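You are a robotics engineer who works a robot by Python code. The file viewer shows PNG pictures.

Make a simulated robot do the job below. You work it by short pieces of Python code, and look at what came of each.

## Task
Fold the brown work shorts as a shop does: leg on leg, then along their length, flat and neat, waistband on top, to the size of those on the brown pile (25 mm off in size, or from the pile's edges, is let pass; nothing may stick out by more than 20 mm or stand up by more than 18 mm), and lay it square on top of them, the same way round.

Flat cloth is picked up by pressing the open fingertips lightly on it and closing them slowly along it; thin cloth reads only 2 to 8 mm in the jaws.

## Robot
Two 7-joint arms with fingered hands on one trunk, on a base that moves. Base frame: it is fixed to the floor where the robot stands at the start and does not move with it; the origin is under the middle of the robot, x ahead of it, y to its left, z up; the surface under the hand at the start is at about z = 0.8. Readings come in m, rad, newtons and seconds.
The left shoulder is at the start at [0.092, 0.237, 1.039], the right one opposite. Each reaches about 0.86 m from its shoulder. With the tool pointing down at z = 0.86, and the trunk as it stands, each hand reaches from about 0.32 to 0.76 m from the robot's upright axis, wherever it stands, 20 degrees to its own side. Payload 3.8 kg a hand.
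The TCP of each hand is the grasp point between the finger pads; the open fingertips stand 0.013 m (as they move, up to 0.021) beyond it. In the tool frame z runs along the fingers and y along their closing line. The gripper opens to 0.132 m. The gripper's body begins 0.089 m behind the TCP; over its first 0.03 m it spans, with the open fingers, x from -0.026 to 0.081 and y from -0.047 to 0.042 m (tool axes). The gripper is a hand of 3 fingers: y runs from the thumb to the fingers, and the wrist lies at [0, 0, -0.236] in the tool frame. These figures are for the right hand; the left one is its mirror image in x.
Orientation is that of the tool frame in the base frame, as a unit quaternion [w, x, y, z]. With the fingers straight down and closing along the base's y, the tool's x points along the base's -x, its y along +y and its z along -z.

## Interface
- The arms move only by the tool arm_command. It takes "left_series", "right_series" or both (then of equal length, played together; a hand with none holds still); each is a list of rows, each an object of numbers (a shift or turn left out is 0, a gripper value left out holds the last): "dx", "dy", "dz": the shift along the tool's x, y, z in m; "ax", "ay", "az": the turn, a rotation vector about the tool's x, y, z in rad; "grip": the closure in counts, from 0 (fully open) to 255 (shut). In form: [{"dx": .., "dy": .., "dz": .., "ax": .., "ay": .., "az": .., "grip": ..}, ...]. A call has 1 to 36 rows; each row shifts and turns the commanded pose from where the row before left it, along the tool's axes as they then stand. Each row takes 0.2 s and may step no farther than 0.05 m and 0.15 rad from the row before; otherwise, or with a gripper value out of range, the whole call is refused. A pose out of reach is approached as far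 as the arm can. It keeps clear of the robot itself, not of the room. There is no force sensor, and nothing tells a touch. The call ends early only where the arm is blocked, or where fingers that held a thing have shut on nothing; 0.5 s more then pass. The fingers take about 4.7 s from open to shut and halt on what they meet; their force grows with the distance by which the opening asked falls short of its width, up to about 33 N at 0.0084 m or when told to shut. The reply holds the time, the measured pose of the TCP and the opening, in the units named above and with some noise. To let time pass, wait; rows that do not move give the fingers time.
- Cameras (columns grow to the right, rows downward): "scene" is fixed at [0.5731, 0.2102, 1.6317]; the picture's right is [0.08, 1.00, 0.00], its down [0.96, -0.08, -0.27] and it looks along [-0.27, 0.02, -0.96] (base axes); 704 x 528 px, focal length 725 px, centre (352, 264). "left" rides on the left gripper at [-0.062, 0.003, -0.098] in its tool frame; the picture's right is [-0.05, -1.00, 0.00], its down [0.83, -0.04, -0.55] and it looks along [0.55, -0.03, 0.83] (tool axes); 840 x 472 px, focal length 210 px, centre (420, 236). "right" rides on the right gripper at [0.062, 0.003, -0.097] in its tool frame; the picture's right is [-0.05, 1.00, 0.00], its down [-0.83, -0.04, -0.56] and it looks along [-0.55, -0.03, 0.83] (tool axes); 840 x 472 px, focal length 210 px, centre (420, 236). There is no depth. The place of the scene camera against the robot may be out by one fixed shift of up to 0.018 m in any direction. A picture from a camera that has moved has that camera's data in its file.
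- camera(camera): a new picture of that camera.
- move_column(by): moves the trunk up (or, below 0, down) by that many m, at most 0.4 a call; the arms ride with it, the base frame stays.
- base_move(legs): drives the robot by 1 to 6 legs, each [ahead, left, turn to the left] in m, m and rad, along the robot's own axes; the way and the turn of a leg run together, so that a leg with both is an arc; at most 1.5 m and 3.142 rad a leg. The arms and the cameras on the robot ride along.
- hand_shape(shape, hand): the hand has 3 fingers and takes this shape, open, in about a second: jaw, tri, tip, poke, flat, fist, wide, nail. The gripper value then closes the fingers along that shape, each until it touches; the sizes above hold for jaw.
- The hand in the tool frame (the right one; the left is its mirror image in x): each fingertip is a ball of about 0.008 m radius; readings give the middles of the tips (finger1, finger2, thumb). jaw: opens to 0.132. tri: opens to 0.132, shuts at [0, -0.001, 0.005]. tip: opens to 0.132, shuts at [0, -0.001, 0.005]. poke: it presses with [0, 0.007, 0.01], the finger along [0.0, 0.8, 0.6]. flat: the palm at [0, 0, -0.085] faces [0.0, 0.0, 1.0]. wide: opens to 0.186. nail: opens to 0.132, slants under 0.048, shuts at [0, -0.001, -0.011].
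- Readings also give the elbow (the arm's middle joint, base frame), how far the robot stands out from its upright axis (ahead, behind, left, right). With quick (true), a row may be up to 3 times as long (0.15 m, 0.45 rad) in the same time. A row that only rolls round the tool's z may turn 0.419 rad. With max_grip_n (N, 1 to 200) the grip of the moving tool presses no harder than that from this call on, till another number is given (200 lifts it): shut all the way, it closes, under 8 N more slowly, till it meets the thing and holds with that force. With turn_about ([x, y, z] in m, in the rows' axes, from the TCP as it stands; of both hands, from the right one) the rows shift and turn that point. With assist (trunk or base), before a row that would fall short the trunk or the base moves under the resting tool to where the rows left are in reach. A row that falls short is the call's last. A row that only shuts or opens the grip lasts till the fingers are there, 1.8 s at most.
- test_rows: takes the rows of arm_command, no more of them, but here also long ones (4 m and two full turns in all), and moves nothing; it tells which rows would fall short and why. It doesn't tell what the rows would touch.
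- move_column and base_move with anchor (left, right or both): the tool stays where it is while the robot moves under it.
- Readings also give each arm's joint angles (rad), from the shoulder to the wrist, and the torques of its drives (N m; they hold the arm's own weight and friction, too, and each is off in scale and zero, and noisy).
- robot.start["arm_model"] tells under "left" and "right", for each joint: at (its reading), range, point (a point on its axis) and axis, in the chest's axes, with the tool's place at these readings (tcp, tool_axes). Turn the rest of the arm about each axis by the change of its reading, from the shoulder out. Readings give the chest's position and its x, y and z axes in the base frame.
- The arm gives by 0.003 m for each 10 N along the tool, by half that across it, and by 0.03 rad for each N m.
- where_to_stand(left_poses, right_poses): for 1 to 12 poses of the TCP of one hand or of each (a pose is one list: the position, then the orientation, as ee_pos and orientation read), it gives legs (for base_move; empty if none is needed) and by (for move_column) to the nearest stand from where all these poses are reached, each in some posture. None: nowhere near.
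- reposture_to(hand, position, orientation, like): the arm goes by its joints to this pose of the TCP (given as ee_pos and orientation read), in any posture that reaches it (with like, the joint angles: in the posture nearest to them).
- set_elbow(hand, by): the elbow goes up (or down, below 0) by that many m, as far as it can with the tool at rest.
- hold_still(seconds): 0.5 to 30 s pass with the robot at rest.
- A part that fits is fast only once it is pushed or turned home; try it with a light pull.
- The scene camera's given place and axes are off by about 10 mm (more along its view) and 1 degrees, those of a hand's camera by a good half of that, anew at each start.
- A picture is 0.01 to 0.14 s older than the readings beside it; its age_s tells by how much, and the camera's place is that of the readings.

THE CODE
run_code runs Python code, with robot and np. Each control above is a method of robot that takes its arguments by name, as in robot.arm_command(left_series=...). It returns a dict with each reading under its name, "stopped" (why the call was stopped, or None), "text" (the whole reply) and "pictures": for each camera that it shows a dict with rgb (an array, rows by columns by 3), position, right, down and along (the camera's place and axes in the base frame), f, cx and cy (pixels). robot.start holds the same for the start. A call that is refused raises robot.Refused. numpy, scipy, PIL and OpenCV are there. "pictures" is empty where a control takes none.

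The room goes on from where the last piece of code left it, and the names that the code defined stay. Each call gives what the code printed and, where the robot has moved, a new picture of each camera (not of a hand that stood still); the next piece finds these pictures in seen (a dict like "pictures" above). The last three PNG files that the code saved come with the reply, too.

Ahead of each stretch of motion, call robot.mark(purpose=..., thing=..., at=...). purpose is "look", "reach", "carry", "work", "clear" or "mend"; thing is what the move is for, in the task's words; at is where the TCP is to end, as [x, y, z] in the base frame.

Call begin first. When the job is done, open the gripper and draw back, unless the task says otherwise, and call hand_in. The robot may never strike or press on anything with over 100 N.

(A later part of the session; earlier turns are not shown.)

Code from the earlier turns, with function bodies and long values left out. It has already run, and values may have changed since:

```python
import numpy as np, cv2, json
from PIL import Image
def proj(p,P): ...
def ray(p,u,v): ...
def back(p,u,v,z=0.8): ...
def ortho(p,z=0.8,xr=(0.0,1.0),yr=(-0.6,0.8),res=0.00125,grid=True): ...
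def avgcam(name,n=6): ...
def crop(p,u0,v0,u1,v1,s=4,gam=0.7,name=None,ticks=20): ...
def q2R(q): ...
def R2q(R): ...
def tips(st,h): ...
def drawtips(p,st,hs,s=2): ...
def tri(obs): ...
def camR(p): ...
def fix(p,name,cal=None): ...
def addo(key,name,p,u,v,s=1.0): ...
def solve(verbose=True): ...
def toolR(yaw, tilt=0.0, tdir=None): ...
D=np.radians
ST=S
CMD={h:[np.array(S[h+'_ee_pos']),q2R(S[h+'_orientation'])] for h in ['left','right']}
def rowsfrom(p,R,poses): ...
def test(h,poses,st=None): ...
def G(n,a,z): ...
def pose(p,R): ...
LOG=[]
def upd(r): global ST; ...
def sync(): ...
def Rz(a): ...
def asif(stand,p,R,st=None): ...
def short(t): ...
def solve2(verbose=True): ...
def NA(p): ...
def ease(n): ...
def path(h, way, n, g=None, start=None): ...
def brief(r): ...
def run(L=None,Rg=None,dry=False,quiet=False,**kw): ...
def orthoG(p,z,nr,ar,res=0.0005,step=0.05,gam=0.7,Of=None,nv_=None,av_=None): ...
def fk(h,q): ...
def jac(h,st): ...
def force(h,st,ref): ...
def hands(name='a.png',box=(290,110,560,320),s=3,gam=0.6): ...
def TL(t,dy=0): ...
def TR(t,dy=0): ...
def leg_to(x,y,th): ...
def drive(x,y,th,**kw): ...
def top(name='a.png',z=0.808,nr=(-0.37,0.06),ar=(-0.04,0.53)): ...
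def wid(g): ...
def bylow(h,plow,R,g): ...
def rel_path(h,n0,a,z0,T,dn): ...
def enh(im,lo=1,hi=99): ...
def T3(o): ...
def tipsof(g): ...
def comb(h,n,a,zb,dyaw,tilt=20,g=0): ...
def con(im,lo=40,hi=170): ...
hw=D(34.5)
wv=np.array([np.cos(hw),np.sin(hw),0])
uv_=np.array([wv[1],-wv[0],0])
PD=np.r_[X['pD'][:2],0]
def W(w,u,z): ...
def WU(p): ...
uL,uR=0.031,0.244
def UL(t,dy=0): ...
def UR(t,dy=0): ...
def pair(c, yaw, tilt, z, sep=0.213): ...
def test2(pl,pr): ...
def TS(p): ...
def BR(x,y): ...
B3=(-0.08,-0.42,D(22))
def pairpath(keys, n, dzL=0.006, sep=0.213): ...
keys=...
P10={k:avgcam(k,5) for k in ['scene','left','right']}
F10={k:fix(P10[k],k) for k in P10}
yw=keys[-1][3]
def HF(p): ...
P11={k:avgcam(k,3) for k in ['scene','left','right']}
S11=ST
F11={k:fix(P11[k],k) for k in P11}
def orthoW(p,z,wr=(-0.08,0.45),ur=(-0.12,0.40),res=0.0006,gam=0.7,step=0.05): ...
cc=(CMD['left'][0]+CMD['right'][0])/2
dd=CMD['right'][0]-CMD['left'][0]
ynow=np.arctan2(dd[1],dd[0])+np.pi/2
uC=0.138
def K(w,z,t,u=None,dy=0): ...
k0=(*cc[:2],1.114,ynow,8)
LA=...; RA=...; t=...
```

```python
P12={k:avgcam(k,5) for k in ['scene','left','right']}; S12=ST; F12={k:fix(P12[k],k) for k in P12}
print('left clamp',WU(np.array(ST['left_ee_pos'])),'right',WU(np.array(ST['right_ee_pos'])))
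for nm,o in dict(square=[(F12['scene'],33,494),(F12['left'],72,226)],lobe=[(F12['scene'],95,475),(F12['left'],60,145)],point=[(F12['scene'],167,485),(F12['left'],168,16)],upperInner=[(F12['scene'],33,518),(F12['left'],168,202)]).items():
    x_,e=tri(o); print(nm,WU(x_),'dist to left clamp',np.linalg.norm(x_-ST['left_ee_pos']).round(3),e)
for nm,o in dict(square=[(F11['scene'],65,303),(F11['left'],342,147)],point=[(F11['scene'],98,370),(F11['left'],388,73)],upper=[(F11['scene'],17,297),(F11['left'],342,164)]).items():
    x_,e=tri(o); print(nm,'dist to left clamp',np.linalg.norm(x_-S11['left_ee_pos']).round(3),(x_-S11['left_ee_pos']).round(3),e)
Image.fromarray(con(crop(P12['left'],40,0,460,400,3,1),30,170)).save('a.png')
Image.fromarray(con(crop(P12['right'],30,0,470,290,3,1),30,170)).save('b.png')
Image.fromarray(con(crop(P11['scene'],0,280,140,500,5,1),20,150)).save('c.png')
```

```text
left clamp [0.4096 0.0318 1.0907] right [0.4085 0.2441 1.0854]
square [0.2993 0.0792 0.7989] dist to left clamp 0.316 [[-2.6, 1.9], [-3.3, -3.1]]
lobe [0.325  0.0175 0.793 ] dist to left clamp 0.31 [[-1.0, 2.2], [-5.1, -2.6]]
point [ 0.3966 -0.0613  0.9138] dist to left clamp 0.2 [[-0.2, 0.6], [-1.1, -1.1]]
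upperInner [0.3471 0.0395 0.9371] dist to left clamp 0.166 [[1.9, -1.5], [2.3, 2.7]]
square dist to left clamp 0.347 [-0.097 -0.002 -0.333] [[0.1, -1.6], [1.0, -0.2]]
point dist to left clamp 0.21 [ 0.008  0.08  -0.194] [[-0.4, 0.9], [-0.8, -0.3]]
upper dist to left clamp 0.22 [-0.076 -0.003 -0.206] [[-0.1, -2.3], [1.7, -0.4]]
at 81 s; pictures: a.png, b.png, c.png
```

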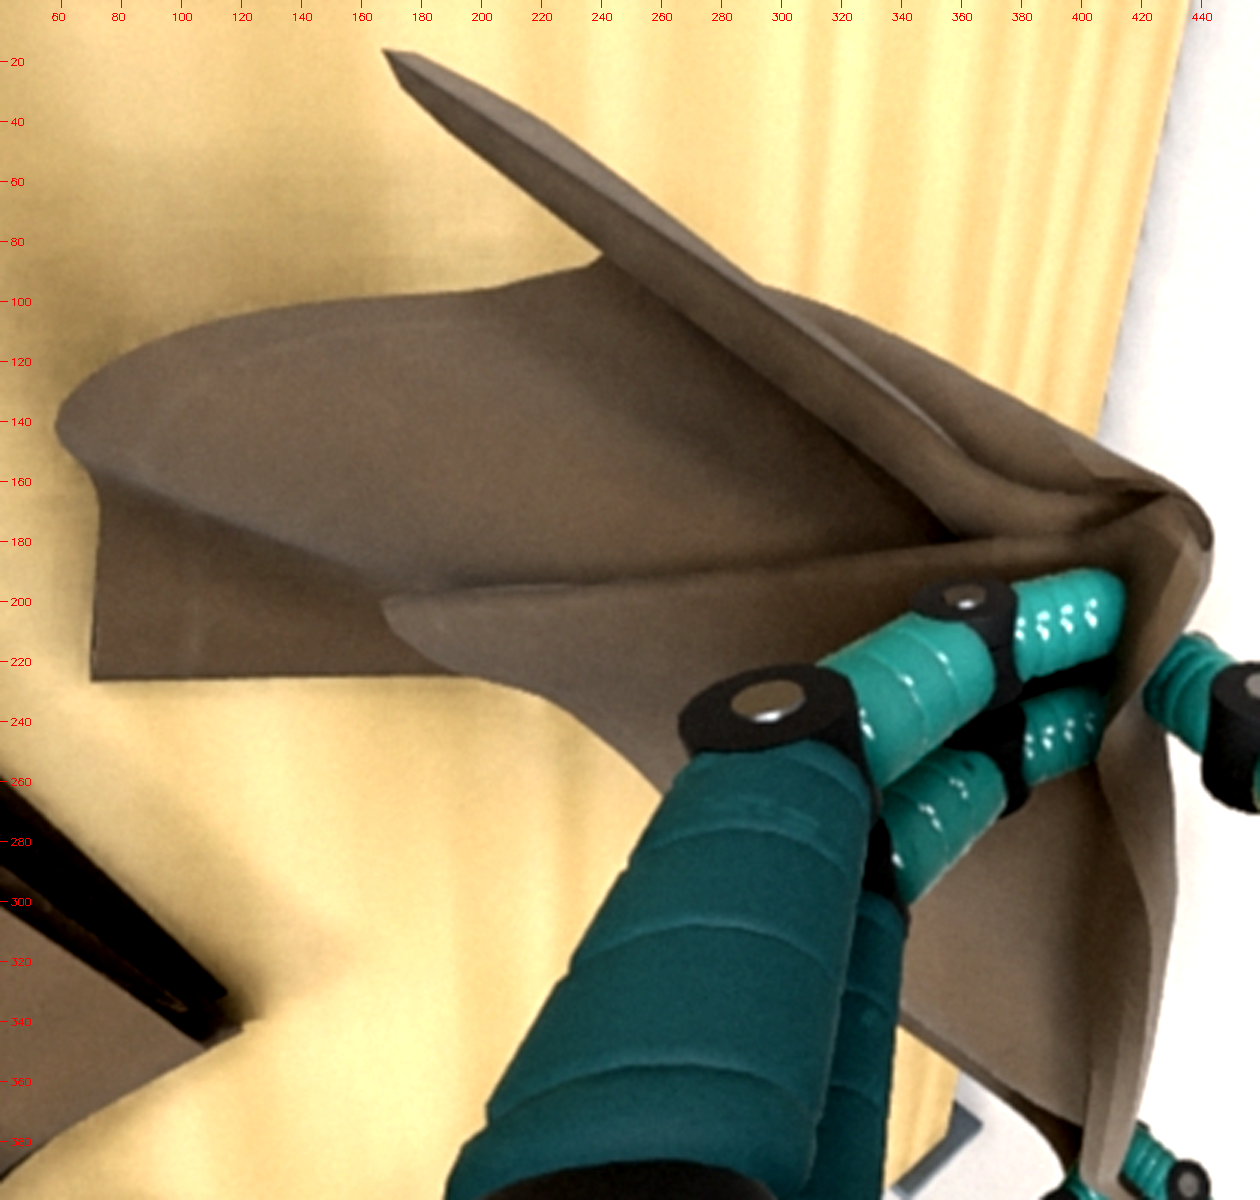

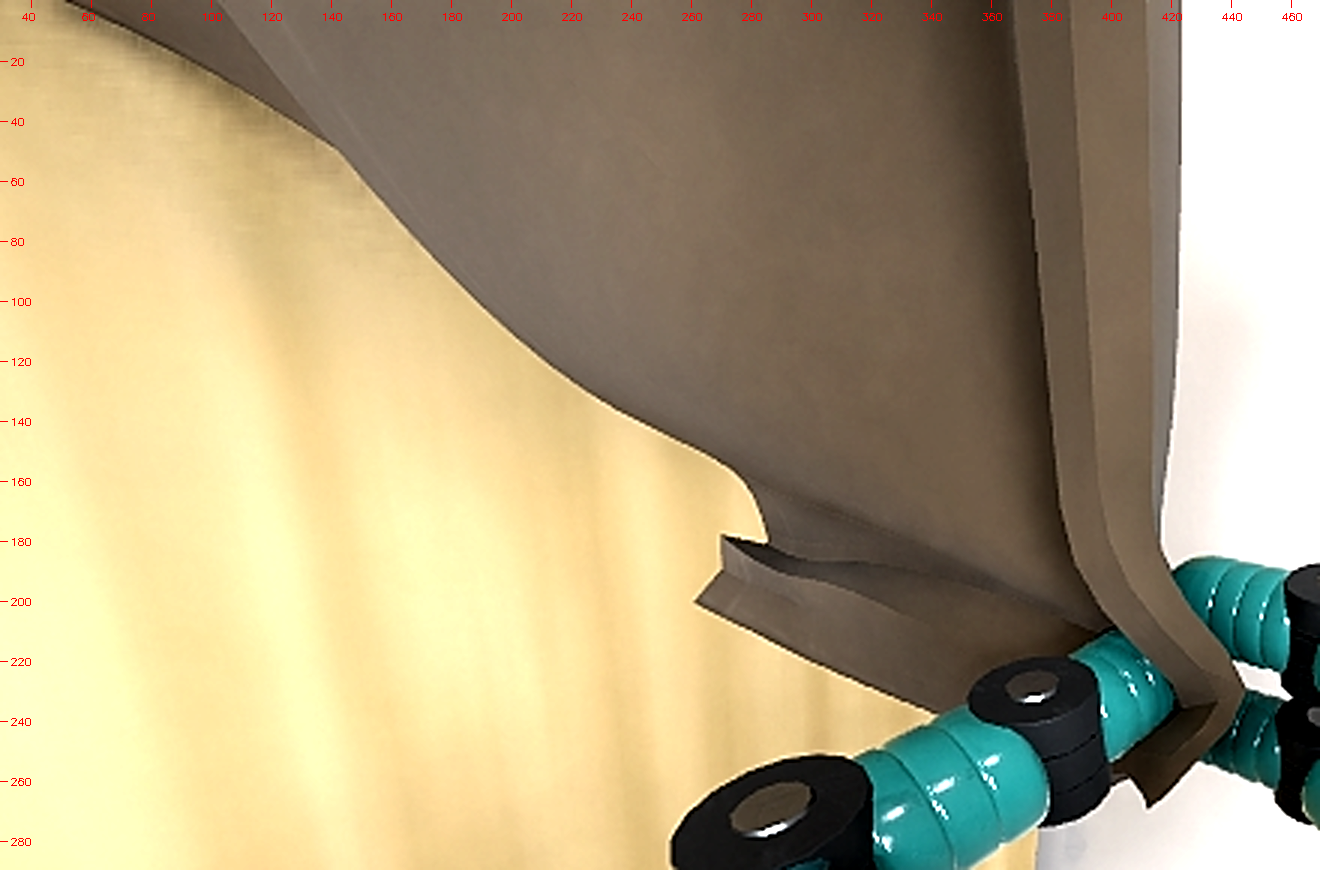

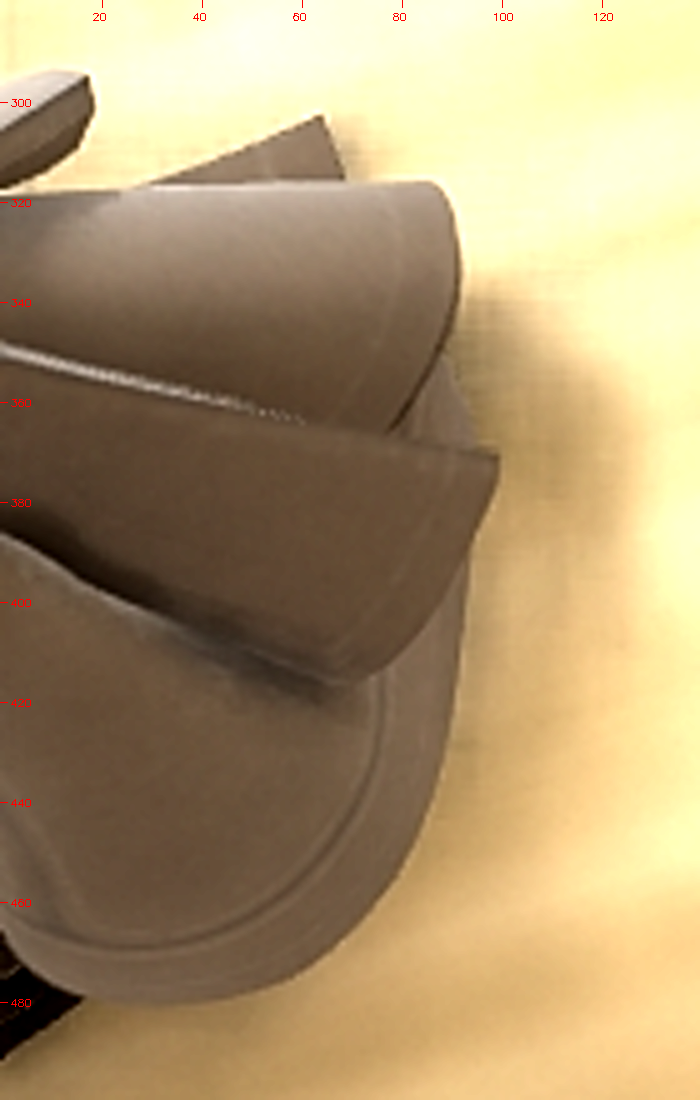

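```python
import datetime
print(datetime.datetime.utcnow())
import os; print(datetime.datetime.utcfromtimestamp(os.path.getmtime('o_scene.png')))
for r in LOG[-14:]: print(r['time'],r['left_width'],r['right_width'],r['left_fingertips'],r['right_fingertips'])
```

```text
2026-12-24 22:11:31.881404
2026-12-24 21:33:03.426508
41.2 0.1302 0.1319 [[-0.0123, 0.0741, 0.0054], [0.0119, 0.0732, 0.0047], [-0.0008, -0.0763, 0.0042]] [[0.0119, 0.0738, 0.0049], [-0.0116, 0.0747, 0.0049], [-0.0007, -0.0745, 0.004]]
43.0 0.1302 0.1319 [[-0.0123, 0.0741, 0.0054], [0.0119, 0.0732, 0.0047], [-0.0008, -0.0763, 0.0042]] [[0.0119, 0.0738, 0.0049], [-0.0116, 0.0747, 0.0049], [-0.0007, -0.0745, 0.004]]
46.0 0.1319 0.1319 [[-0.0117, 0.0754, 0.0055], [0.0119, 0.0732, 0.0047], [-0.0007, -0.0754, 0.0049]] [[0.0119, 0.0738, 0.0049], [-0.0116, 0.0747, 0.0049], [-0.0007, -0.0745, 0.004]]
49.3 0.0595 0.0598 [[-0.0117, 0.037, 0.0048], [0.0119, 0.0371, 0.0049], [0.0004, -0.0387, 0.0044]] [[0.0115, 0.0377, 0.0049], [-0.0117, 0.037, 0.0046], [0.0001, -0.0392, 0.004]]
50.3 0.0595 0.0598 [[-0.0117, 0.037, 0.0048], [0.012, 0.0378, 0.0052], [0.0004, -0.0387, 0.0044]] [[0.0115, 0.0377, 0.0049], [-0.0117, 0.037, 0.0046], [0.0001, -0.0392, 0.004]]
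50.8 0.0598 0.0598 [[-0.0117, 0.037, 0.0048], [0.012, 0.0378, 0.0052], [0.0004, -0.0387, 0.0044]] [[0.0115, 0.0377, 0.0049], [-0.0117, 0.037, 0.0046], [0.0001, -0.0392, 0.004]]
51.3 0.0598 0.0598 [[-0.0116, 0.0371, 0.0046], [0.012, 0.0378, 0.0052], [0.0004, -0.0387, 0.0044]] [[0.0115, 0.0377, 0.0049], [-0.0117, 0.037, 0.0046], [0.0001, -0.0392, 0.004]]
51.8 0.0598 0.0598 [[-0.0116, 0.0371, 0.0046], [0.012, 0.0378, 0.0052], [0.0004, -0.0387, 0.0044]] [[0.0115, 0.0377, 0.0049], [-0.0114, 0.0382, 0.0053], [0.0001, -0.0392, 0.004]]
55.5 0.0199 0.0196 [[-0.0114, 0.0137, 0.0025], [0.0112, 0.0117, 0.0022], [-0.0003, -0.0102, 0.0003]] [[0.0122, 0.012, 0.0031], [-0.0123, 0.0121, 0.0027], [-0.0002, -0.0106, 0.0003]]
56.7 0.0143 0.0136 [[-0.0125, 0.0099, 0.0028], [0.0124, 0.0102, 0.0028], [-0.0008, -0.0087, 0.001]] [[0.0118, 0.0107, 0.0032], [-0.0117, 0.0095, 0.0024], [0.0004, -0.0064, 0.0005]]
59.2 0.0129 0.0101 [[-0.0125, 0.0099, 0.0028], [0.0124, 0.0102, 0.0028], [-0.0008, -0.0087, 0.001]] [[0.0114, 0.0082, 0.0033], [-0.0117, 0.0071, 0.0033], [0.0004, -0.0064, 0.0005]]
63.7 0.0115 0.0098 [[-0.0121, 0.0093, 0.0032], [0.0122, 0.0093, 0.0026], [-0.0002, -0.0076, 0.0002]] [[0.0114, 0.0082, 0.0033], [-0.0117, 0.0071, 0.0033], [-0.0003, -0.0062, -0.0008]]
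70.1 0.0115 0.0098 [[-0.0121, 0.0093, 0.0032], [0.0122, 0.0093, 0.0026], [-0.0002, -0.0076, 0.0002]] [[0.0114, 0.0082, 0.0033], [-0.0117, 0.0071, 0.0033], [-0.0003, -0.0062, -0.0008]]
78.6 0.0112 0.0095 [[-0.0121, 0.0093, 0.0032], [0.0122, 0.0093, 0.0026], [-0.0002, -0.0076, 0.0002]] [[0.0114, 0.0082, 0.0033], [-0.0117, 0.0071, 0.0033], [-0.0003, -0.0062, -0.0008]]
at 81 s; pictures: none, as the robot has not moved
```

```python
ht=np.arctan2(0.207,0.978); tv=np.array([np.cos(ht),np.sin(ht),0]); sv=np.array([-tv[1],tv[0],0])
def TT(t,s,z): return t*tv+s*sv+np.array([0,0,z])
b=np.array(ST['robot x, y, heading']); bh=b[2]
keys=[K(0.41,1.085,58),K(0.385,1.175,46),(*BR(0.60,-0.04)[:2],1.215,bh-0.5,18),(*BR(0.49,-0.04)[:2],1.225,bh-np.pi/2,0)]
Lp,Rp=pairpath(keys,26)
t=test2(Lp,Rp); print(t)
B4=(*TT(-0.12,0.27,0)[:2],ht); print(B4)
if t.startswith('every'):
    robot.mark(purpose='mend',thing='take the shorts back to the free table to spread the loose leg',at=TT(0.26,0.23,1.225).tolist())
    run(Lp,Rp)
```

```text
left hand would fall short: row 4, 17, 18, 19, 20, 21, 22, 23, 24, 25, 26 (row 4: the arm is stretched; short by 0.017 m and 0.052 rad; no clear posture reaches the last pose from here; it does with the base 0.2 m ahead and 0.0 to the left; it does with the tool turned by [0.192, -0.489, 0.0] rad about the base axes; with assist the robot looks for a place from which the rows are in reach)
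right hand would fall short: row 1, 2, 3 (row 1: joint 7 at its end (1 is at the shoulder); short by 0.016 m and 0.035 rad; another posture of the arm reaches the last pose; with assist the robot looks for a place from which the rows are in reach)
left fingertips at the last pose, as now bent (base frame): [[0.494, -0.222, 1.228], [0.472, -0.231, 1.228], [0.489, -0.242, 1.23]]
right fingertips at the last pose, as now bent (base frame): [[0.303, -0.317, 1.223], [0.28, -0.325, 1.223], [0.286, -0.308, 1.226]]
(np.float64(-0.17330780779495733), np.float64(0.23929981980207618), np.float64(0.2085781425509266))
at 81 s; pictures: scene
```

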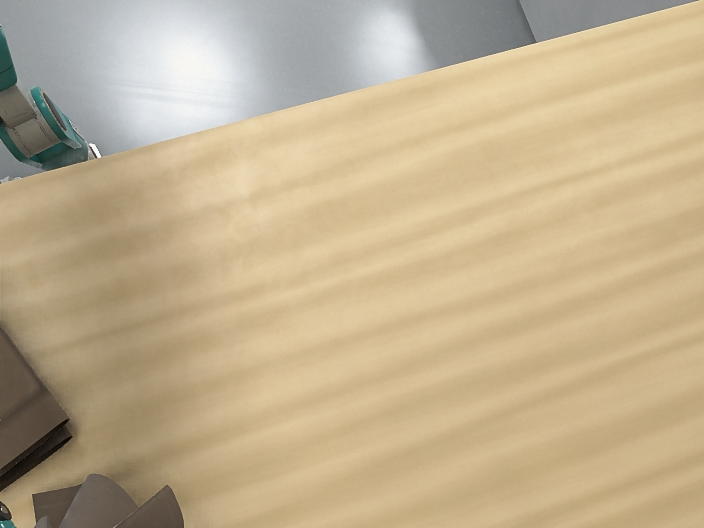

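```python
for kk in [[K(0.41,1.085,58),K(0.385,1.145,54,dy=-0.15),K(0.32,1.2,42,dy=-0.4),(*BR(0.49,0.02)[:2],1.215,bh-0.8,12)],
           [K(0.41,1.085,58),K(0.375,1.13,55,dy=-0.15),K(0.29,1.195,42,0.12,dy=-0.4),(*BR(0.47,0.04)[:2],1.21,bh-0.7,15)]]:
    Lp,Rp=pairpath(kk,22)
    t=test2(Lp,Rp); print(t)
    if t.startswith('every'): break
if t.startswith('every'):
    robot.mark(purpose='mend',thing='take the shorts back to the free table to spread the loose leg',at=TT(0.26,0.23,1.225).tolist())
    run(Lp,Rp)
```

```text
every row is in reach
left fingertips at the last pose, as now bent (base frame): [[0.406, -0.107, 1.216], [0.396, -0.129, 1.216], [0.416, -0.125, 1.222]]
right fingertips at the last pose, as now bent (base frame): [[0.335, -0.309, 1.214], [0.324, -0.33, 1.214], [0.317, -0.314, 1.215]]
t=85.6 stopped=None base=[-0.0823, -0.4195, 0.38] chest=[-0.0694, -0.4153, 1.1476]
 left p=[0.4078, -0.1217, 1.2216] err=[-1.   0.2  0.6] rot=[-0.004  0.002 -0.001] w=0.0098 tips=[[-0.0124, 0.0103, 0.0041], [0.0116, 0.0086, 0.004], [0.0001, -0.0071, 0.0013]]
    q=[2.182, 0.794, -1.072, 1.063, -1.375, 1.869, 0.047] tq=[17.66, 5.68, 5.27, -1.52, -0.79, -0.28, -0.04] elbow=[0.121, -0.01, 1.3031]
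 right p=[0.321, -0.3157, 1.2152] err=[-0.9  0.7  0.2] rot=[-0.    -0.001 -0.003] w=0.0095 tips=[[0.0118, 0.0072, 0.0037], [-0.0117, 0.0071, 0.0033], [-0.0003, -0.0062, -0.0008]]
    q=[2.546, 0.85, -1.471, 1.597, -1.025, 1.808, -1.042] tq=[12.13, 4.88, 4.51, -3.25, 0.67, 0.91, 0.1] elbow=[0.2952, -0.5881, 1.3891]
at 86 s; pictures: scene, right, left
```

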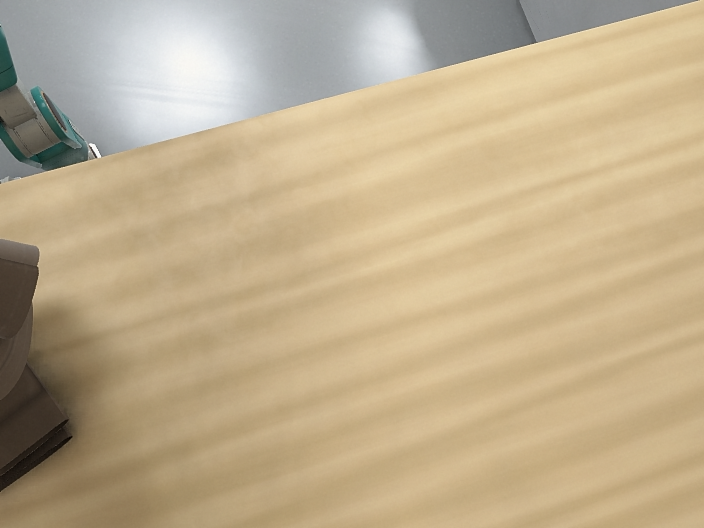

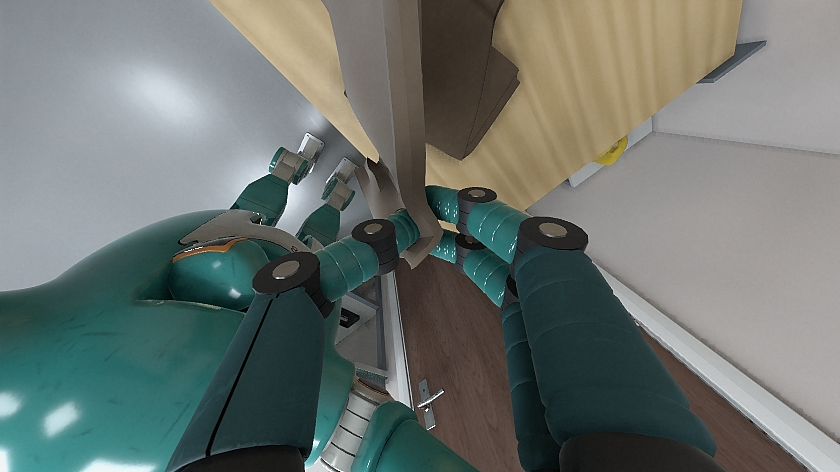

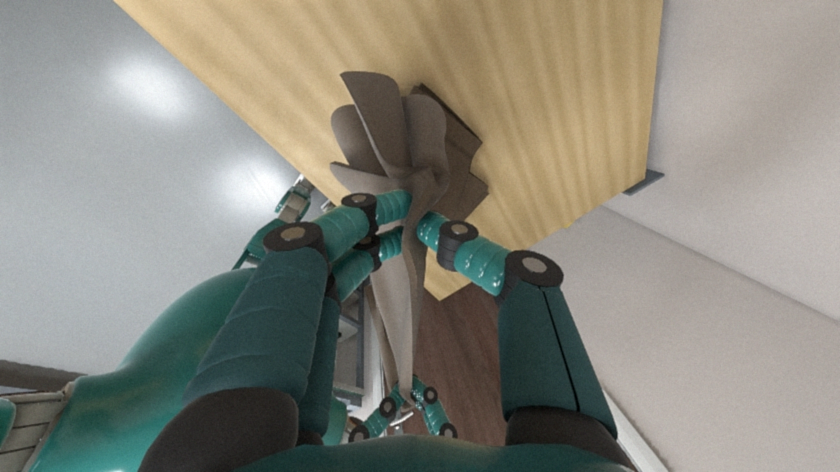

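```python
drive(*B4); sync()
P13={k:avgcam(k,3) for k in ['scene','left','right']}; S13=ST; F13={k:fix(P13[k],k) for k in P13}
print(TS(CMD['left'][0]),TS(CMD['right'][0]))
```

```text
t=95.5 stopped=None base=[-0.173, 0.2353, 0.202] chest=[-0.1577, 0.2381, 1.1476]
 left p=[0.3643, 0.4408, 1.2212] err=[ 1.3 -0.4  0.2] rot=[-0.005  0.003 -0.007] w=0.0091 tips=[[-0.0124, 0.0103, 0.0041], [0.0116, 0.0086, 0.004], [0.0001, -0.0071, 0.0013]]
    q=[2.183, 0.792, -1.072, 1.063, -1.374, 1.871, 0.047] tq=[17.24, 5.92, 5.55, -1.24, -0.74, -0.33, -0.01] elbow=[0.102, 0.602, 1.303]
 right p=[0.2444, 0.266, 1.2152] err=[1.3 0.8 0.2] rot=[-0.     0.003 -0.005] w=0.0095 tips=[[0.0118, 0.0072, 0.0037], [-0.0117, 0.0071, 0.0033], [-0.0003, -0.0062, -0.0008]]
    q=[2.545, 0.85, -1.471, 1.597, -1.023, 1.808, -1.044] tq=[12.29, 4.79, 4.45, -3.47, 0.45, 0.76, 0.08] elbow=[0.169, 0.0018, 1.389]

[0.448 0.356 1.221] [0.294 0.21  1.215]
at 96 s; pictures: scene, right, left
```

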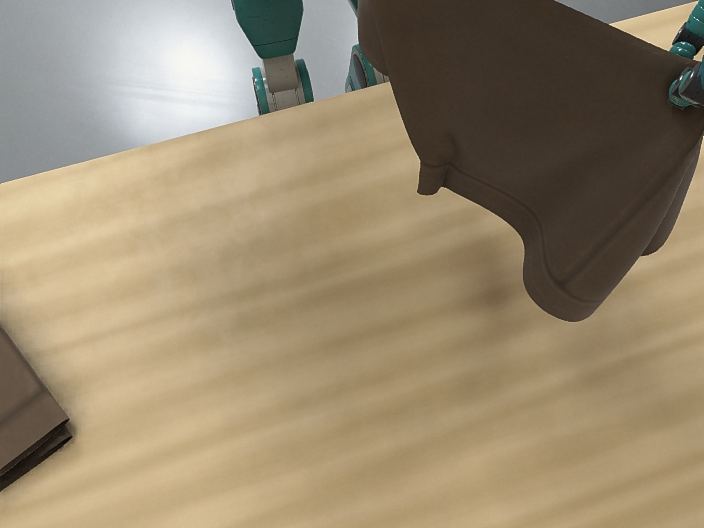

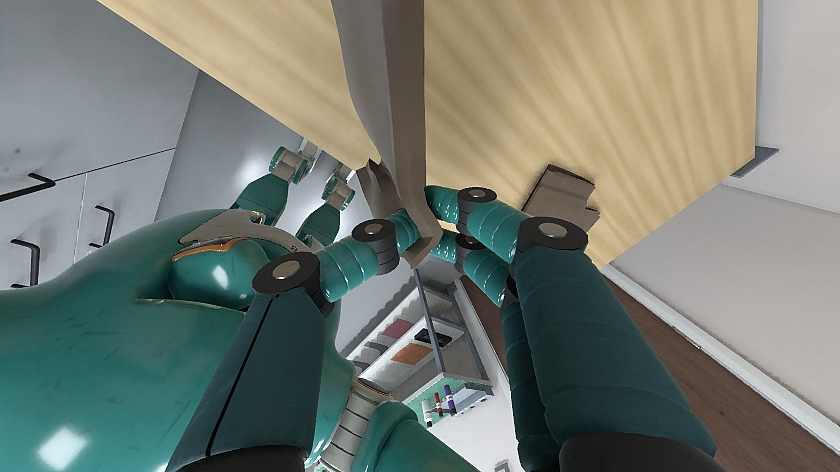

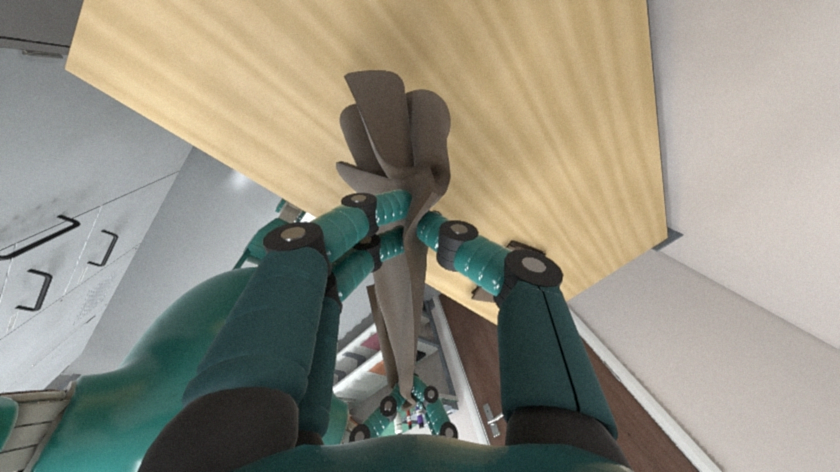

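```python
yR=ht-np.pi/2
RRa=toolR(yR+0.2,D(10),ht); RRb=toolR(yR,D(20),ht)
Rp=path('right',[(TT(0.245,0.21,1.27),RRa)],8); Rp+=path('right',[(TT(0.215,0.21,1.30),RRb)],10,start=Rp[-1])
yl=ht-0.8+np.pi
Lp=path('left',[(TT(0.39,0.315,1.17),toolR(yl-0.15,D(12),ht-1.6))],8); 
Lp=Lp[:6]+[(Lp[6][0],Lp[6][1],215),(Lp[7][0],Lp[7][1],190)]
Lp+=path('left',[(TT(0.41,0.36,1.2),toolR(yl-0.1,D(14),ht-1.6)),(TT(0.42,0.50,1.16),toolR(ht+np.pi,D(15),ht-1.6))],10,g=175,start=Lp[-1])
print(max(np.linalg.norm(a[0]-b_[0]) for a,b_ in zip(Lp[:8],Rp[:8])))
t=test2(Lp,Rp); print(t)
```

```text
0.20909717563413718
every row is in reach
left fingertips at the last pose, as now bent (base frame): [[0.295, 0.584, 1.154], [0.3, 0.561, 1.16], [0.314, 0.577, 1.159]]
right fingertips at the last pose, as now bent (base frame): [[0.18, 0.245, 1.302], [0.158, 0.24, 1.293], [0.165, 0.255, 1.3]]
at 98 s; pictures: scene
```

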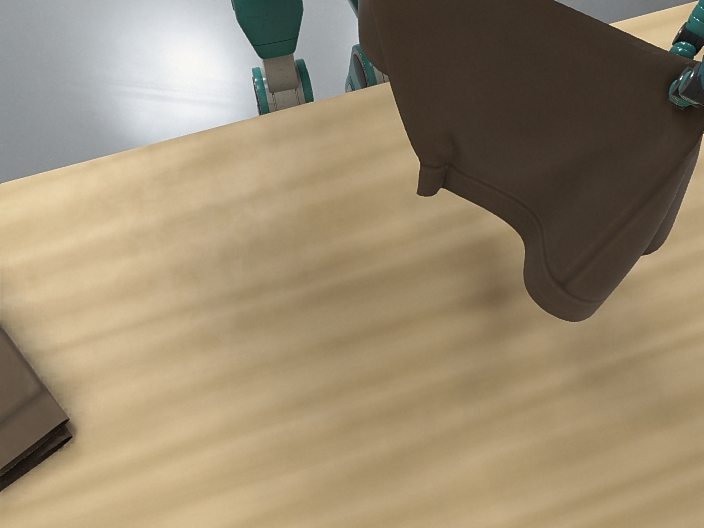

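```python
robot.mark(purpose='mend',thing='let the shorts hang open from one hand',at=TT(0.215,0.21,1.30).tolist())
run(Lp,Rp)
```

```text
t=102.2 stopped=None base=[-0.1731, 0.2353, 0.202] chest=[-0.1582, 0.2373, 1.1484]
 left p=[0.3059, 0.5756, 1.1604] err=[-1.5 -0.5  0.4] rot=[ 0.003 -0.002  0.006] w=0.0413 tips=[[-0.0118, 0.029, 0.0066], [0.0118, 0.0287, 0.0049], [-0.0003, -0.0296, 0.0044]]
    q=[2.04, 1.203, -1.229, 1.279, -1.1, 1.78, 0.663] tq=[14.44, 3.15, 6.5, -0.76, 0.08, -0.25, 0.03] elbow=[0.0279, 0.7131, 1.2771]
 right p=[0.1667, 0.2493, 1.2996] err=[-0.2 -0.7 -0.4] rot=[ 0.002 -0.002 -0.001] w=0.0088 tips=[[0.0118, 0.0072, 0.0037], [-0.0117, 0.0071, 0.0033], [-0.0003, -0.0062, -0.0008]]
    q=[2.794, 1.016, -1.405, 1.78, -0.923, 1.744, -0.147] tq=[9.61, 3.08, 3.52, -4.39, -0.26, -0.12, 0.18] elbow=[0.1079, -0.0531, 1.4339]
at 102 s; pictures: scene, right, left
```

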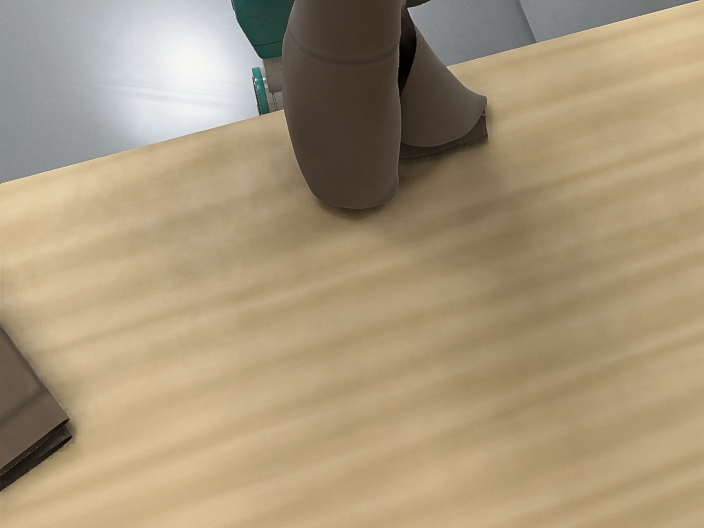

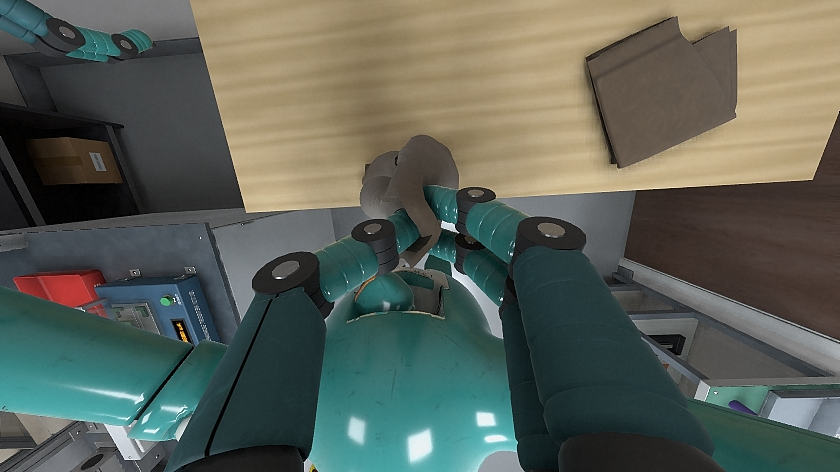

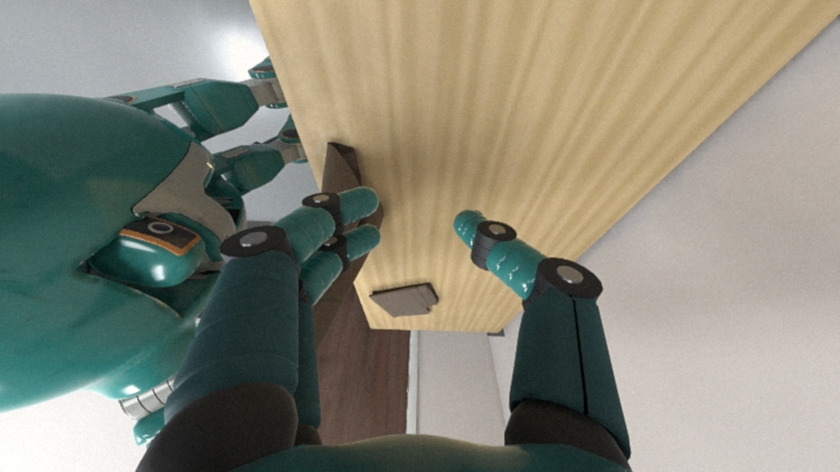

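```python
Rp=path('right',[(TT(0.36,0.21,1.245),toolR(yR,D(22),ht)),(TT(0.50,0.21,1.15),toolR(yR,D(22),ht)),(TT(0.61,0.21,1.05),toolR(yR,D(22),ht))],18)
t=robot.test_rows(right_series=rowsfrom(*CMD['right'],Rp))['text']; print(t)
if t.startswith('every'):
    robot.mark(purpose='mend',thing='lay the lower leg of the shorts out on the table',at=TT(0.61,0.21,1.05).tolist())
    run(None,Rp)
```

```text
every row is in reach
right fingertips at the last pose, as now bent (base frame): [[0.567, 0.327, 1.053], [0.545, 0.322, 1.044], [0.552, 0.337, 1.051]]
t=110.8 stopped=None base=[-0.1731, 0.2353, 0.202] chest=[-0.1577, 0.2376, 1.1472]
 left p=[0.3061, 0.5756, 1.1603] err=[-1.3 -0.5  0.3] rot=[ 0.003 -0.002  0.003] w=0.0413 tips=[[-0.0118, 0.029, 0.0066], [0.0118, 0.0287, 0.0049], [-0.0003, -0.0296, 0.0044]]
    q=[2.046, 1.204, -1.227, 1.279, -1.1, 1.784, 0.663] tq=[14.95, 3.13, 6.35, -0.93, 0.18, -0.13, 0.0] elbow=[0.028, 0.713, 1.2761]
 right p=[0.5539, 0.331, 1.0515] err=[ 0.6 -0.8  1.5] rot=[ 0.001 -0.002 -0.004] w=0.0088 tips=[[0.0118, 0.0072, 0.0037], [-0.0117, 0.0071, 0.0033], [-0.0003, -0.0062, -0.0008]]
    q=[2.11, 0.356, -1.611, 0.431, -1.372, 1.323, -1.045] tq=[20.72, 6.94, 2.37, -1.99, 0.07, -0.5, 0.08] elbow=[0.226, 0.1398, 1.2331]
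at 111 s; pictures: scene, right
```

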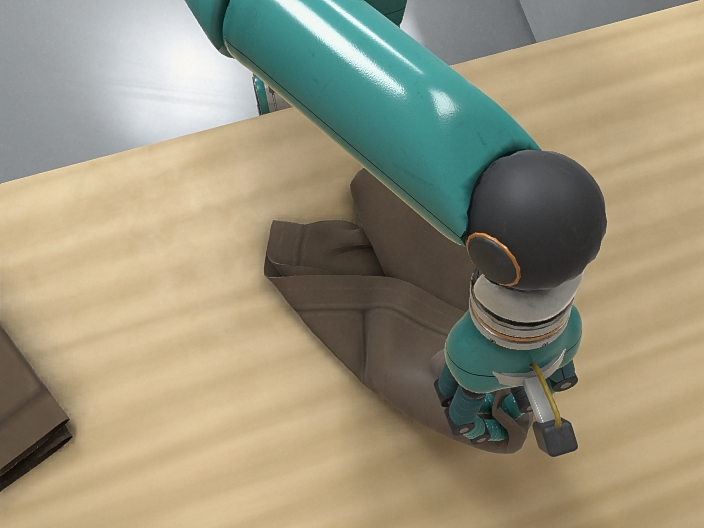

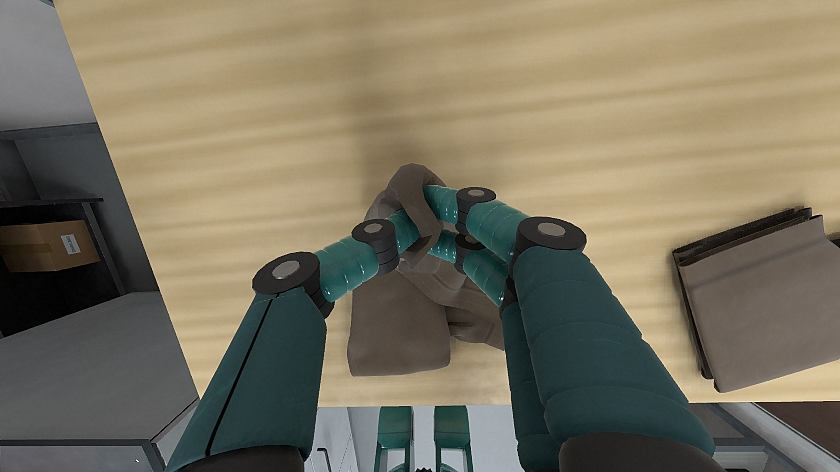

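```python
P14={k:avgcam(k,4) for k in ['scene','left','right']}; S14=ST; F14={k:fix(P14[k],k) for k in P14}
Image.fromarray(P14['left']['rgb']).save('a.png')
Image.fromarray(con(crop(P14['scene'],250,150,560,470,4,1),20,150)).save('b.png')
Image.fromarray(con(np.hstack([crop(P14['right'],330,150,530,390,4,1),crop(P14['left'],330,130,600,370,4,1)]),20,170)).save('c.png')
```

```text
at 111 s; pictures: a.png, b.png, c.png
```

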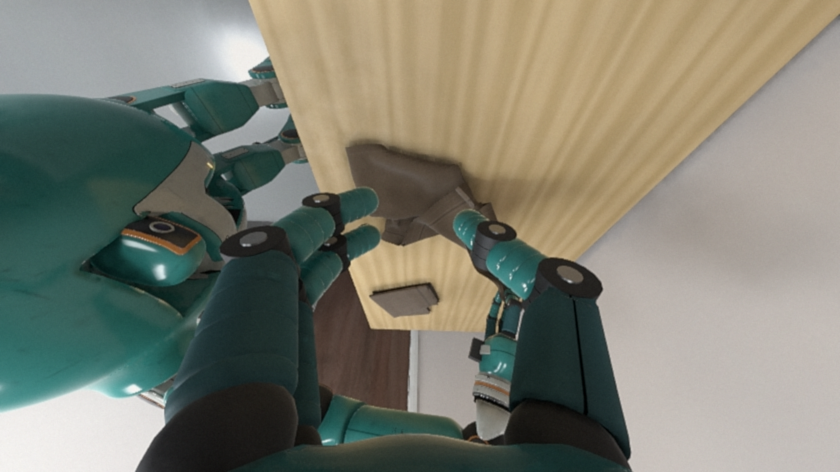

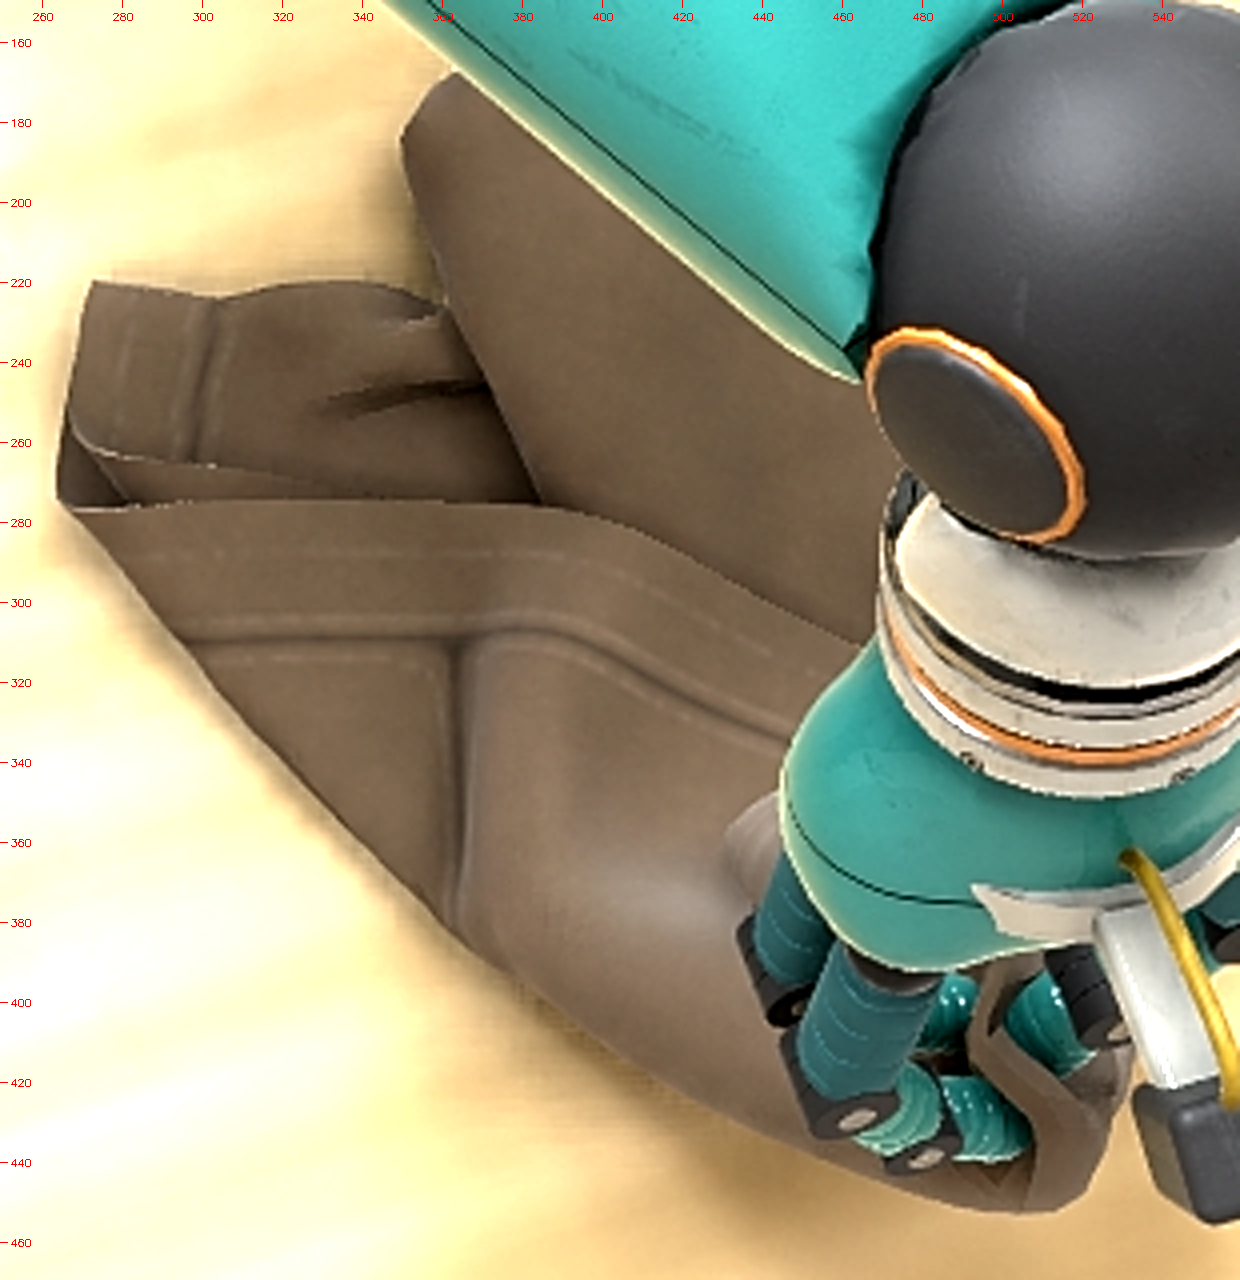

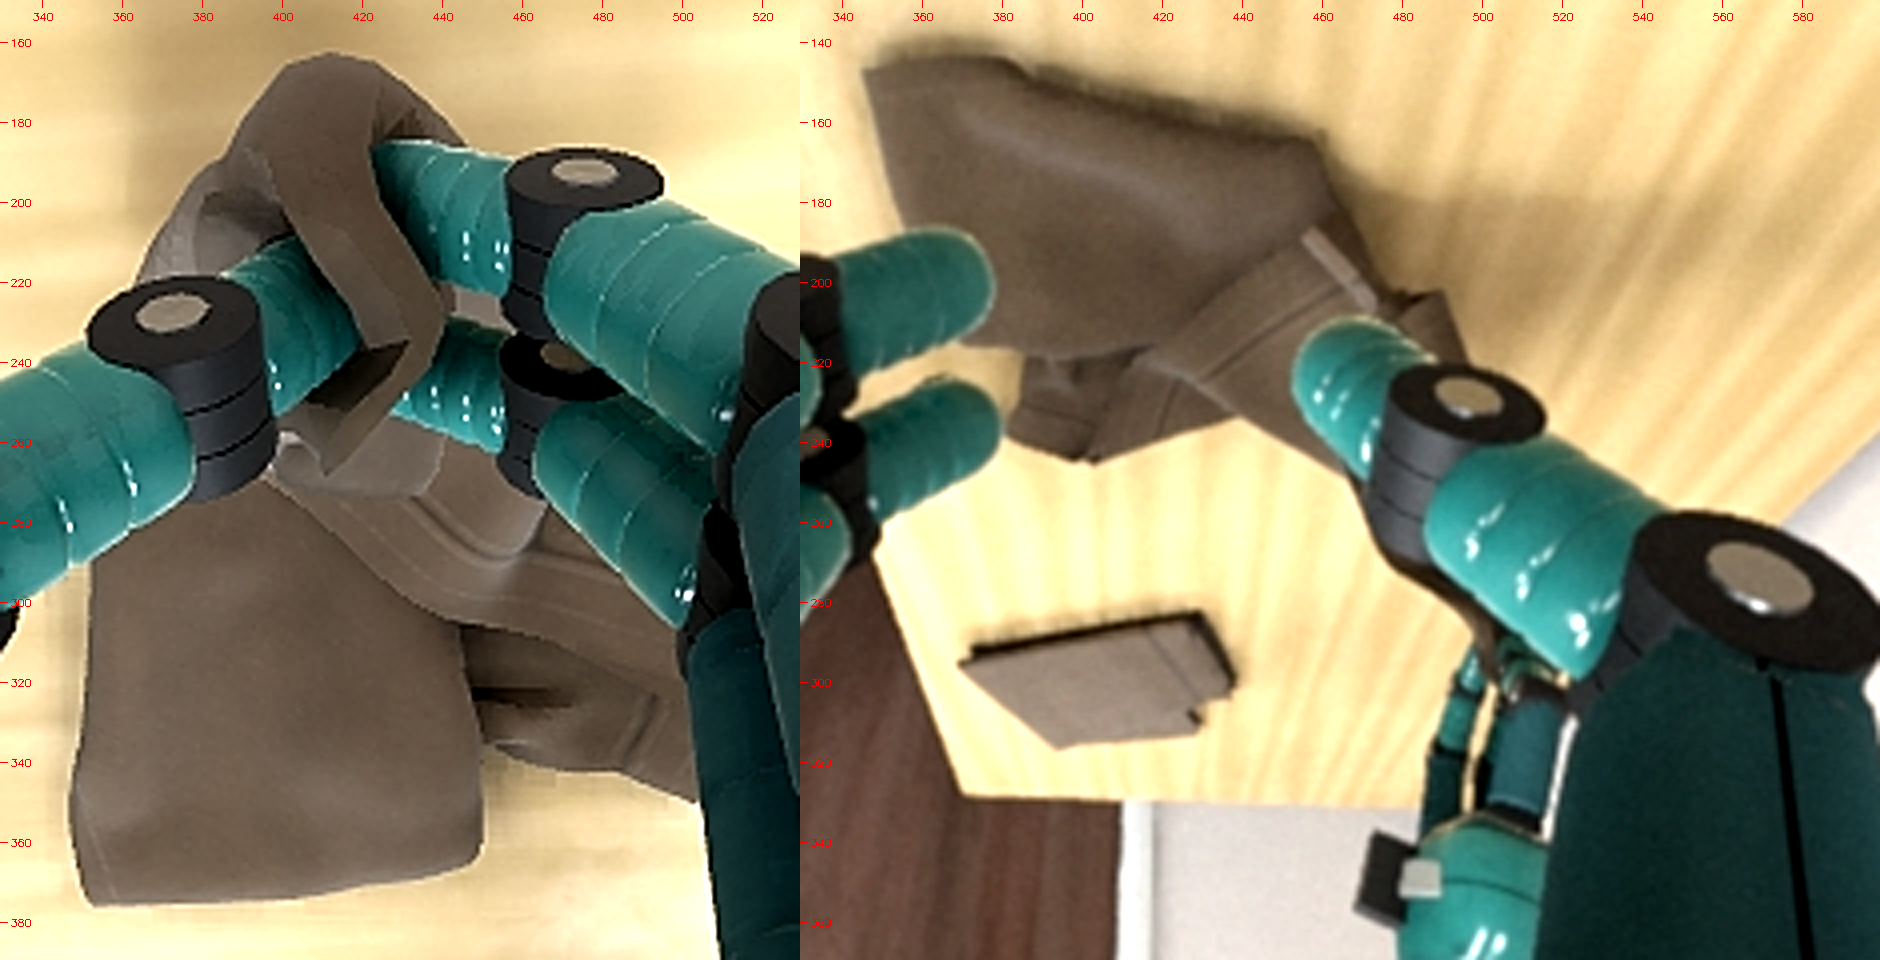

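```python
Rp=path('right',[(TT(0.665,0.19,0.97),toolR(yR,D(35),ht)),(TT(0.70,0.17,0.865),toolR(yR,D(45),ht))],10)
Rp+=[(Rp[-1][0],Rp[-1][1],g) for g in [225,195,175]]
Rp+=path('right',[(TT(0.675,0.15,0.93),toolR(yR,D(40),ht)),(TT(0.52,0.0,1.0),toolR(yR+0.3,D(15),ht)),(TT(0.36,-0.06,0.95),toolR(yR+0.7,0,ht))],14,g=175,start=Rp[-1])
t=robot.test_rows(right_series=rowsfrom(*CMD['right'],Rp))['text']; print(t)
def orthoT(p,z,tr=(0.1,0.8),sr=(-0.15,0.58),res=0.0006,gam=0.7):
    return orthoG(p,z,tr,sr,res=res,gam=gam,Of=np.zeros(3),nv_=tv,av_=sv)
def topT(name='a.png',z=0.808,**kw):
    p=avgcam('scene',4); Image.fromarray(con(orthoT(fix(p,'scene'),z,gam=1,**kw),15,170)).save(name); return p
if t.startswith('every'):
    robot.mark(purpose='mend',thing='set the upper leg of the shorts down and let go',at=TT(0.36,-0.06,0.95).tolist())
    run(None,Rp); topT();
```

```text
every row is in reach
right fingertips at the last pose, as now bent (base frame): [[0.378, 0.02, 0.948], [0.363, 0.001, 0.948], [0.36, 0.019, 0.951]]
t=118.5 stopped=None base=[-0.1731, 0.2353, 0.202] chest=[-0.1578, 0.2377, 1.1473]
 left p=[0.306, 0.5757, 1.1605] err=[-1.4 -0.4  0.5] rot=[ 0.    -0.003  0.003] w=0.0413 tips=[[-0.0118, 0.029, 0.0066], [0.0118, 0.0287, 0.0049], [-0.0003, -0.0296, 0.0044]]
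    q=[2.046, 1.204, -1.227, 1.279, -1.1, 1.784, 0.663] tq=[15.16, 3.29, 6.45, -0.84, 0.15, -0.09, 0.0] elbow=[0.028, 0.713, 1.2761]
 right p=[0.3652, 0.0161, 0.9517] err=[0.6 0.3 1.7] rot=[-0.003 -0.008  0.001] w=0.0399 tips=[[0.0112, 0.0281, 0.0051], [-0.0123, 0.029, 0.0048], [0.0003, -0.0288, 0.0044]]
    q=[1.995, 1.456, -1.754, 1.812, -1.316, 1.314, -1.574] tq=[12.28, 3.55, 5.0, -1.64, 0.34, -0.08, 0.08] elbow=[0.161, -0.194, 1.2549]
at 119 s; pictures: scene, right, a.png
```

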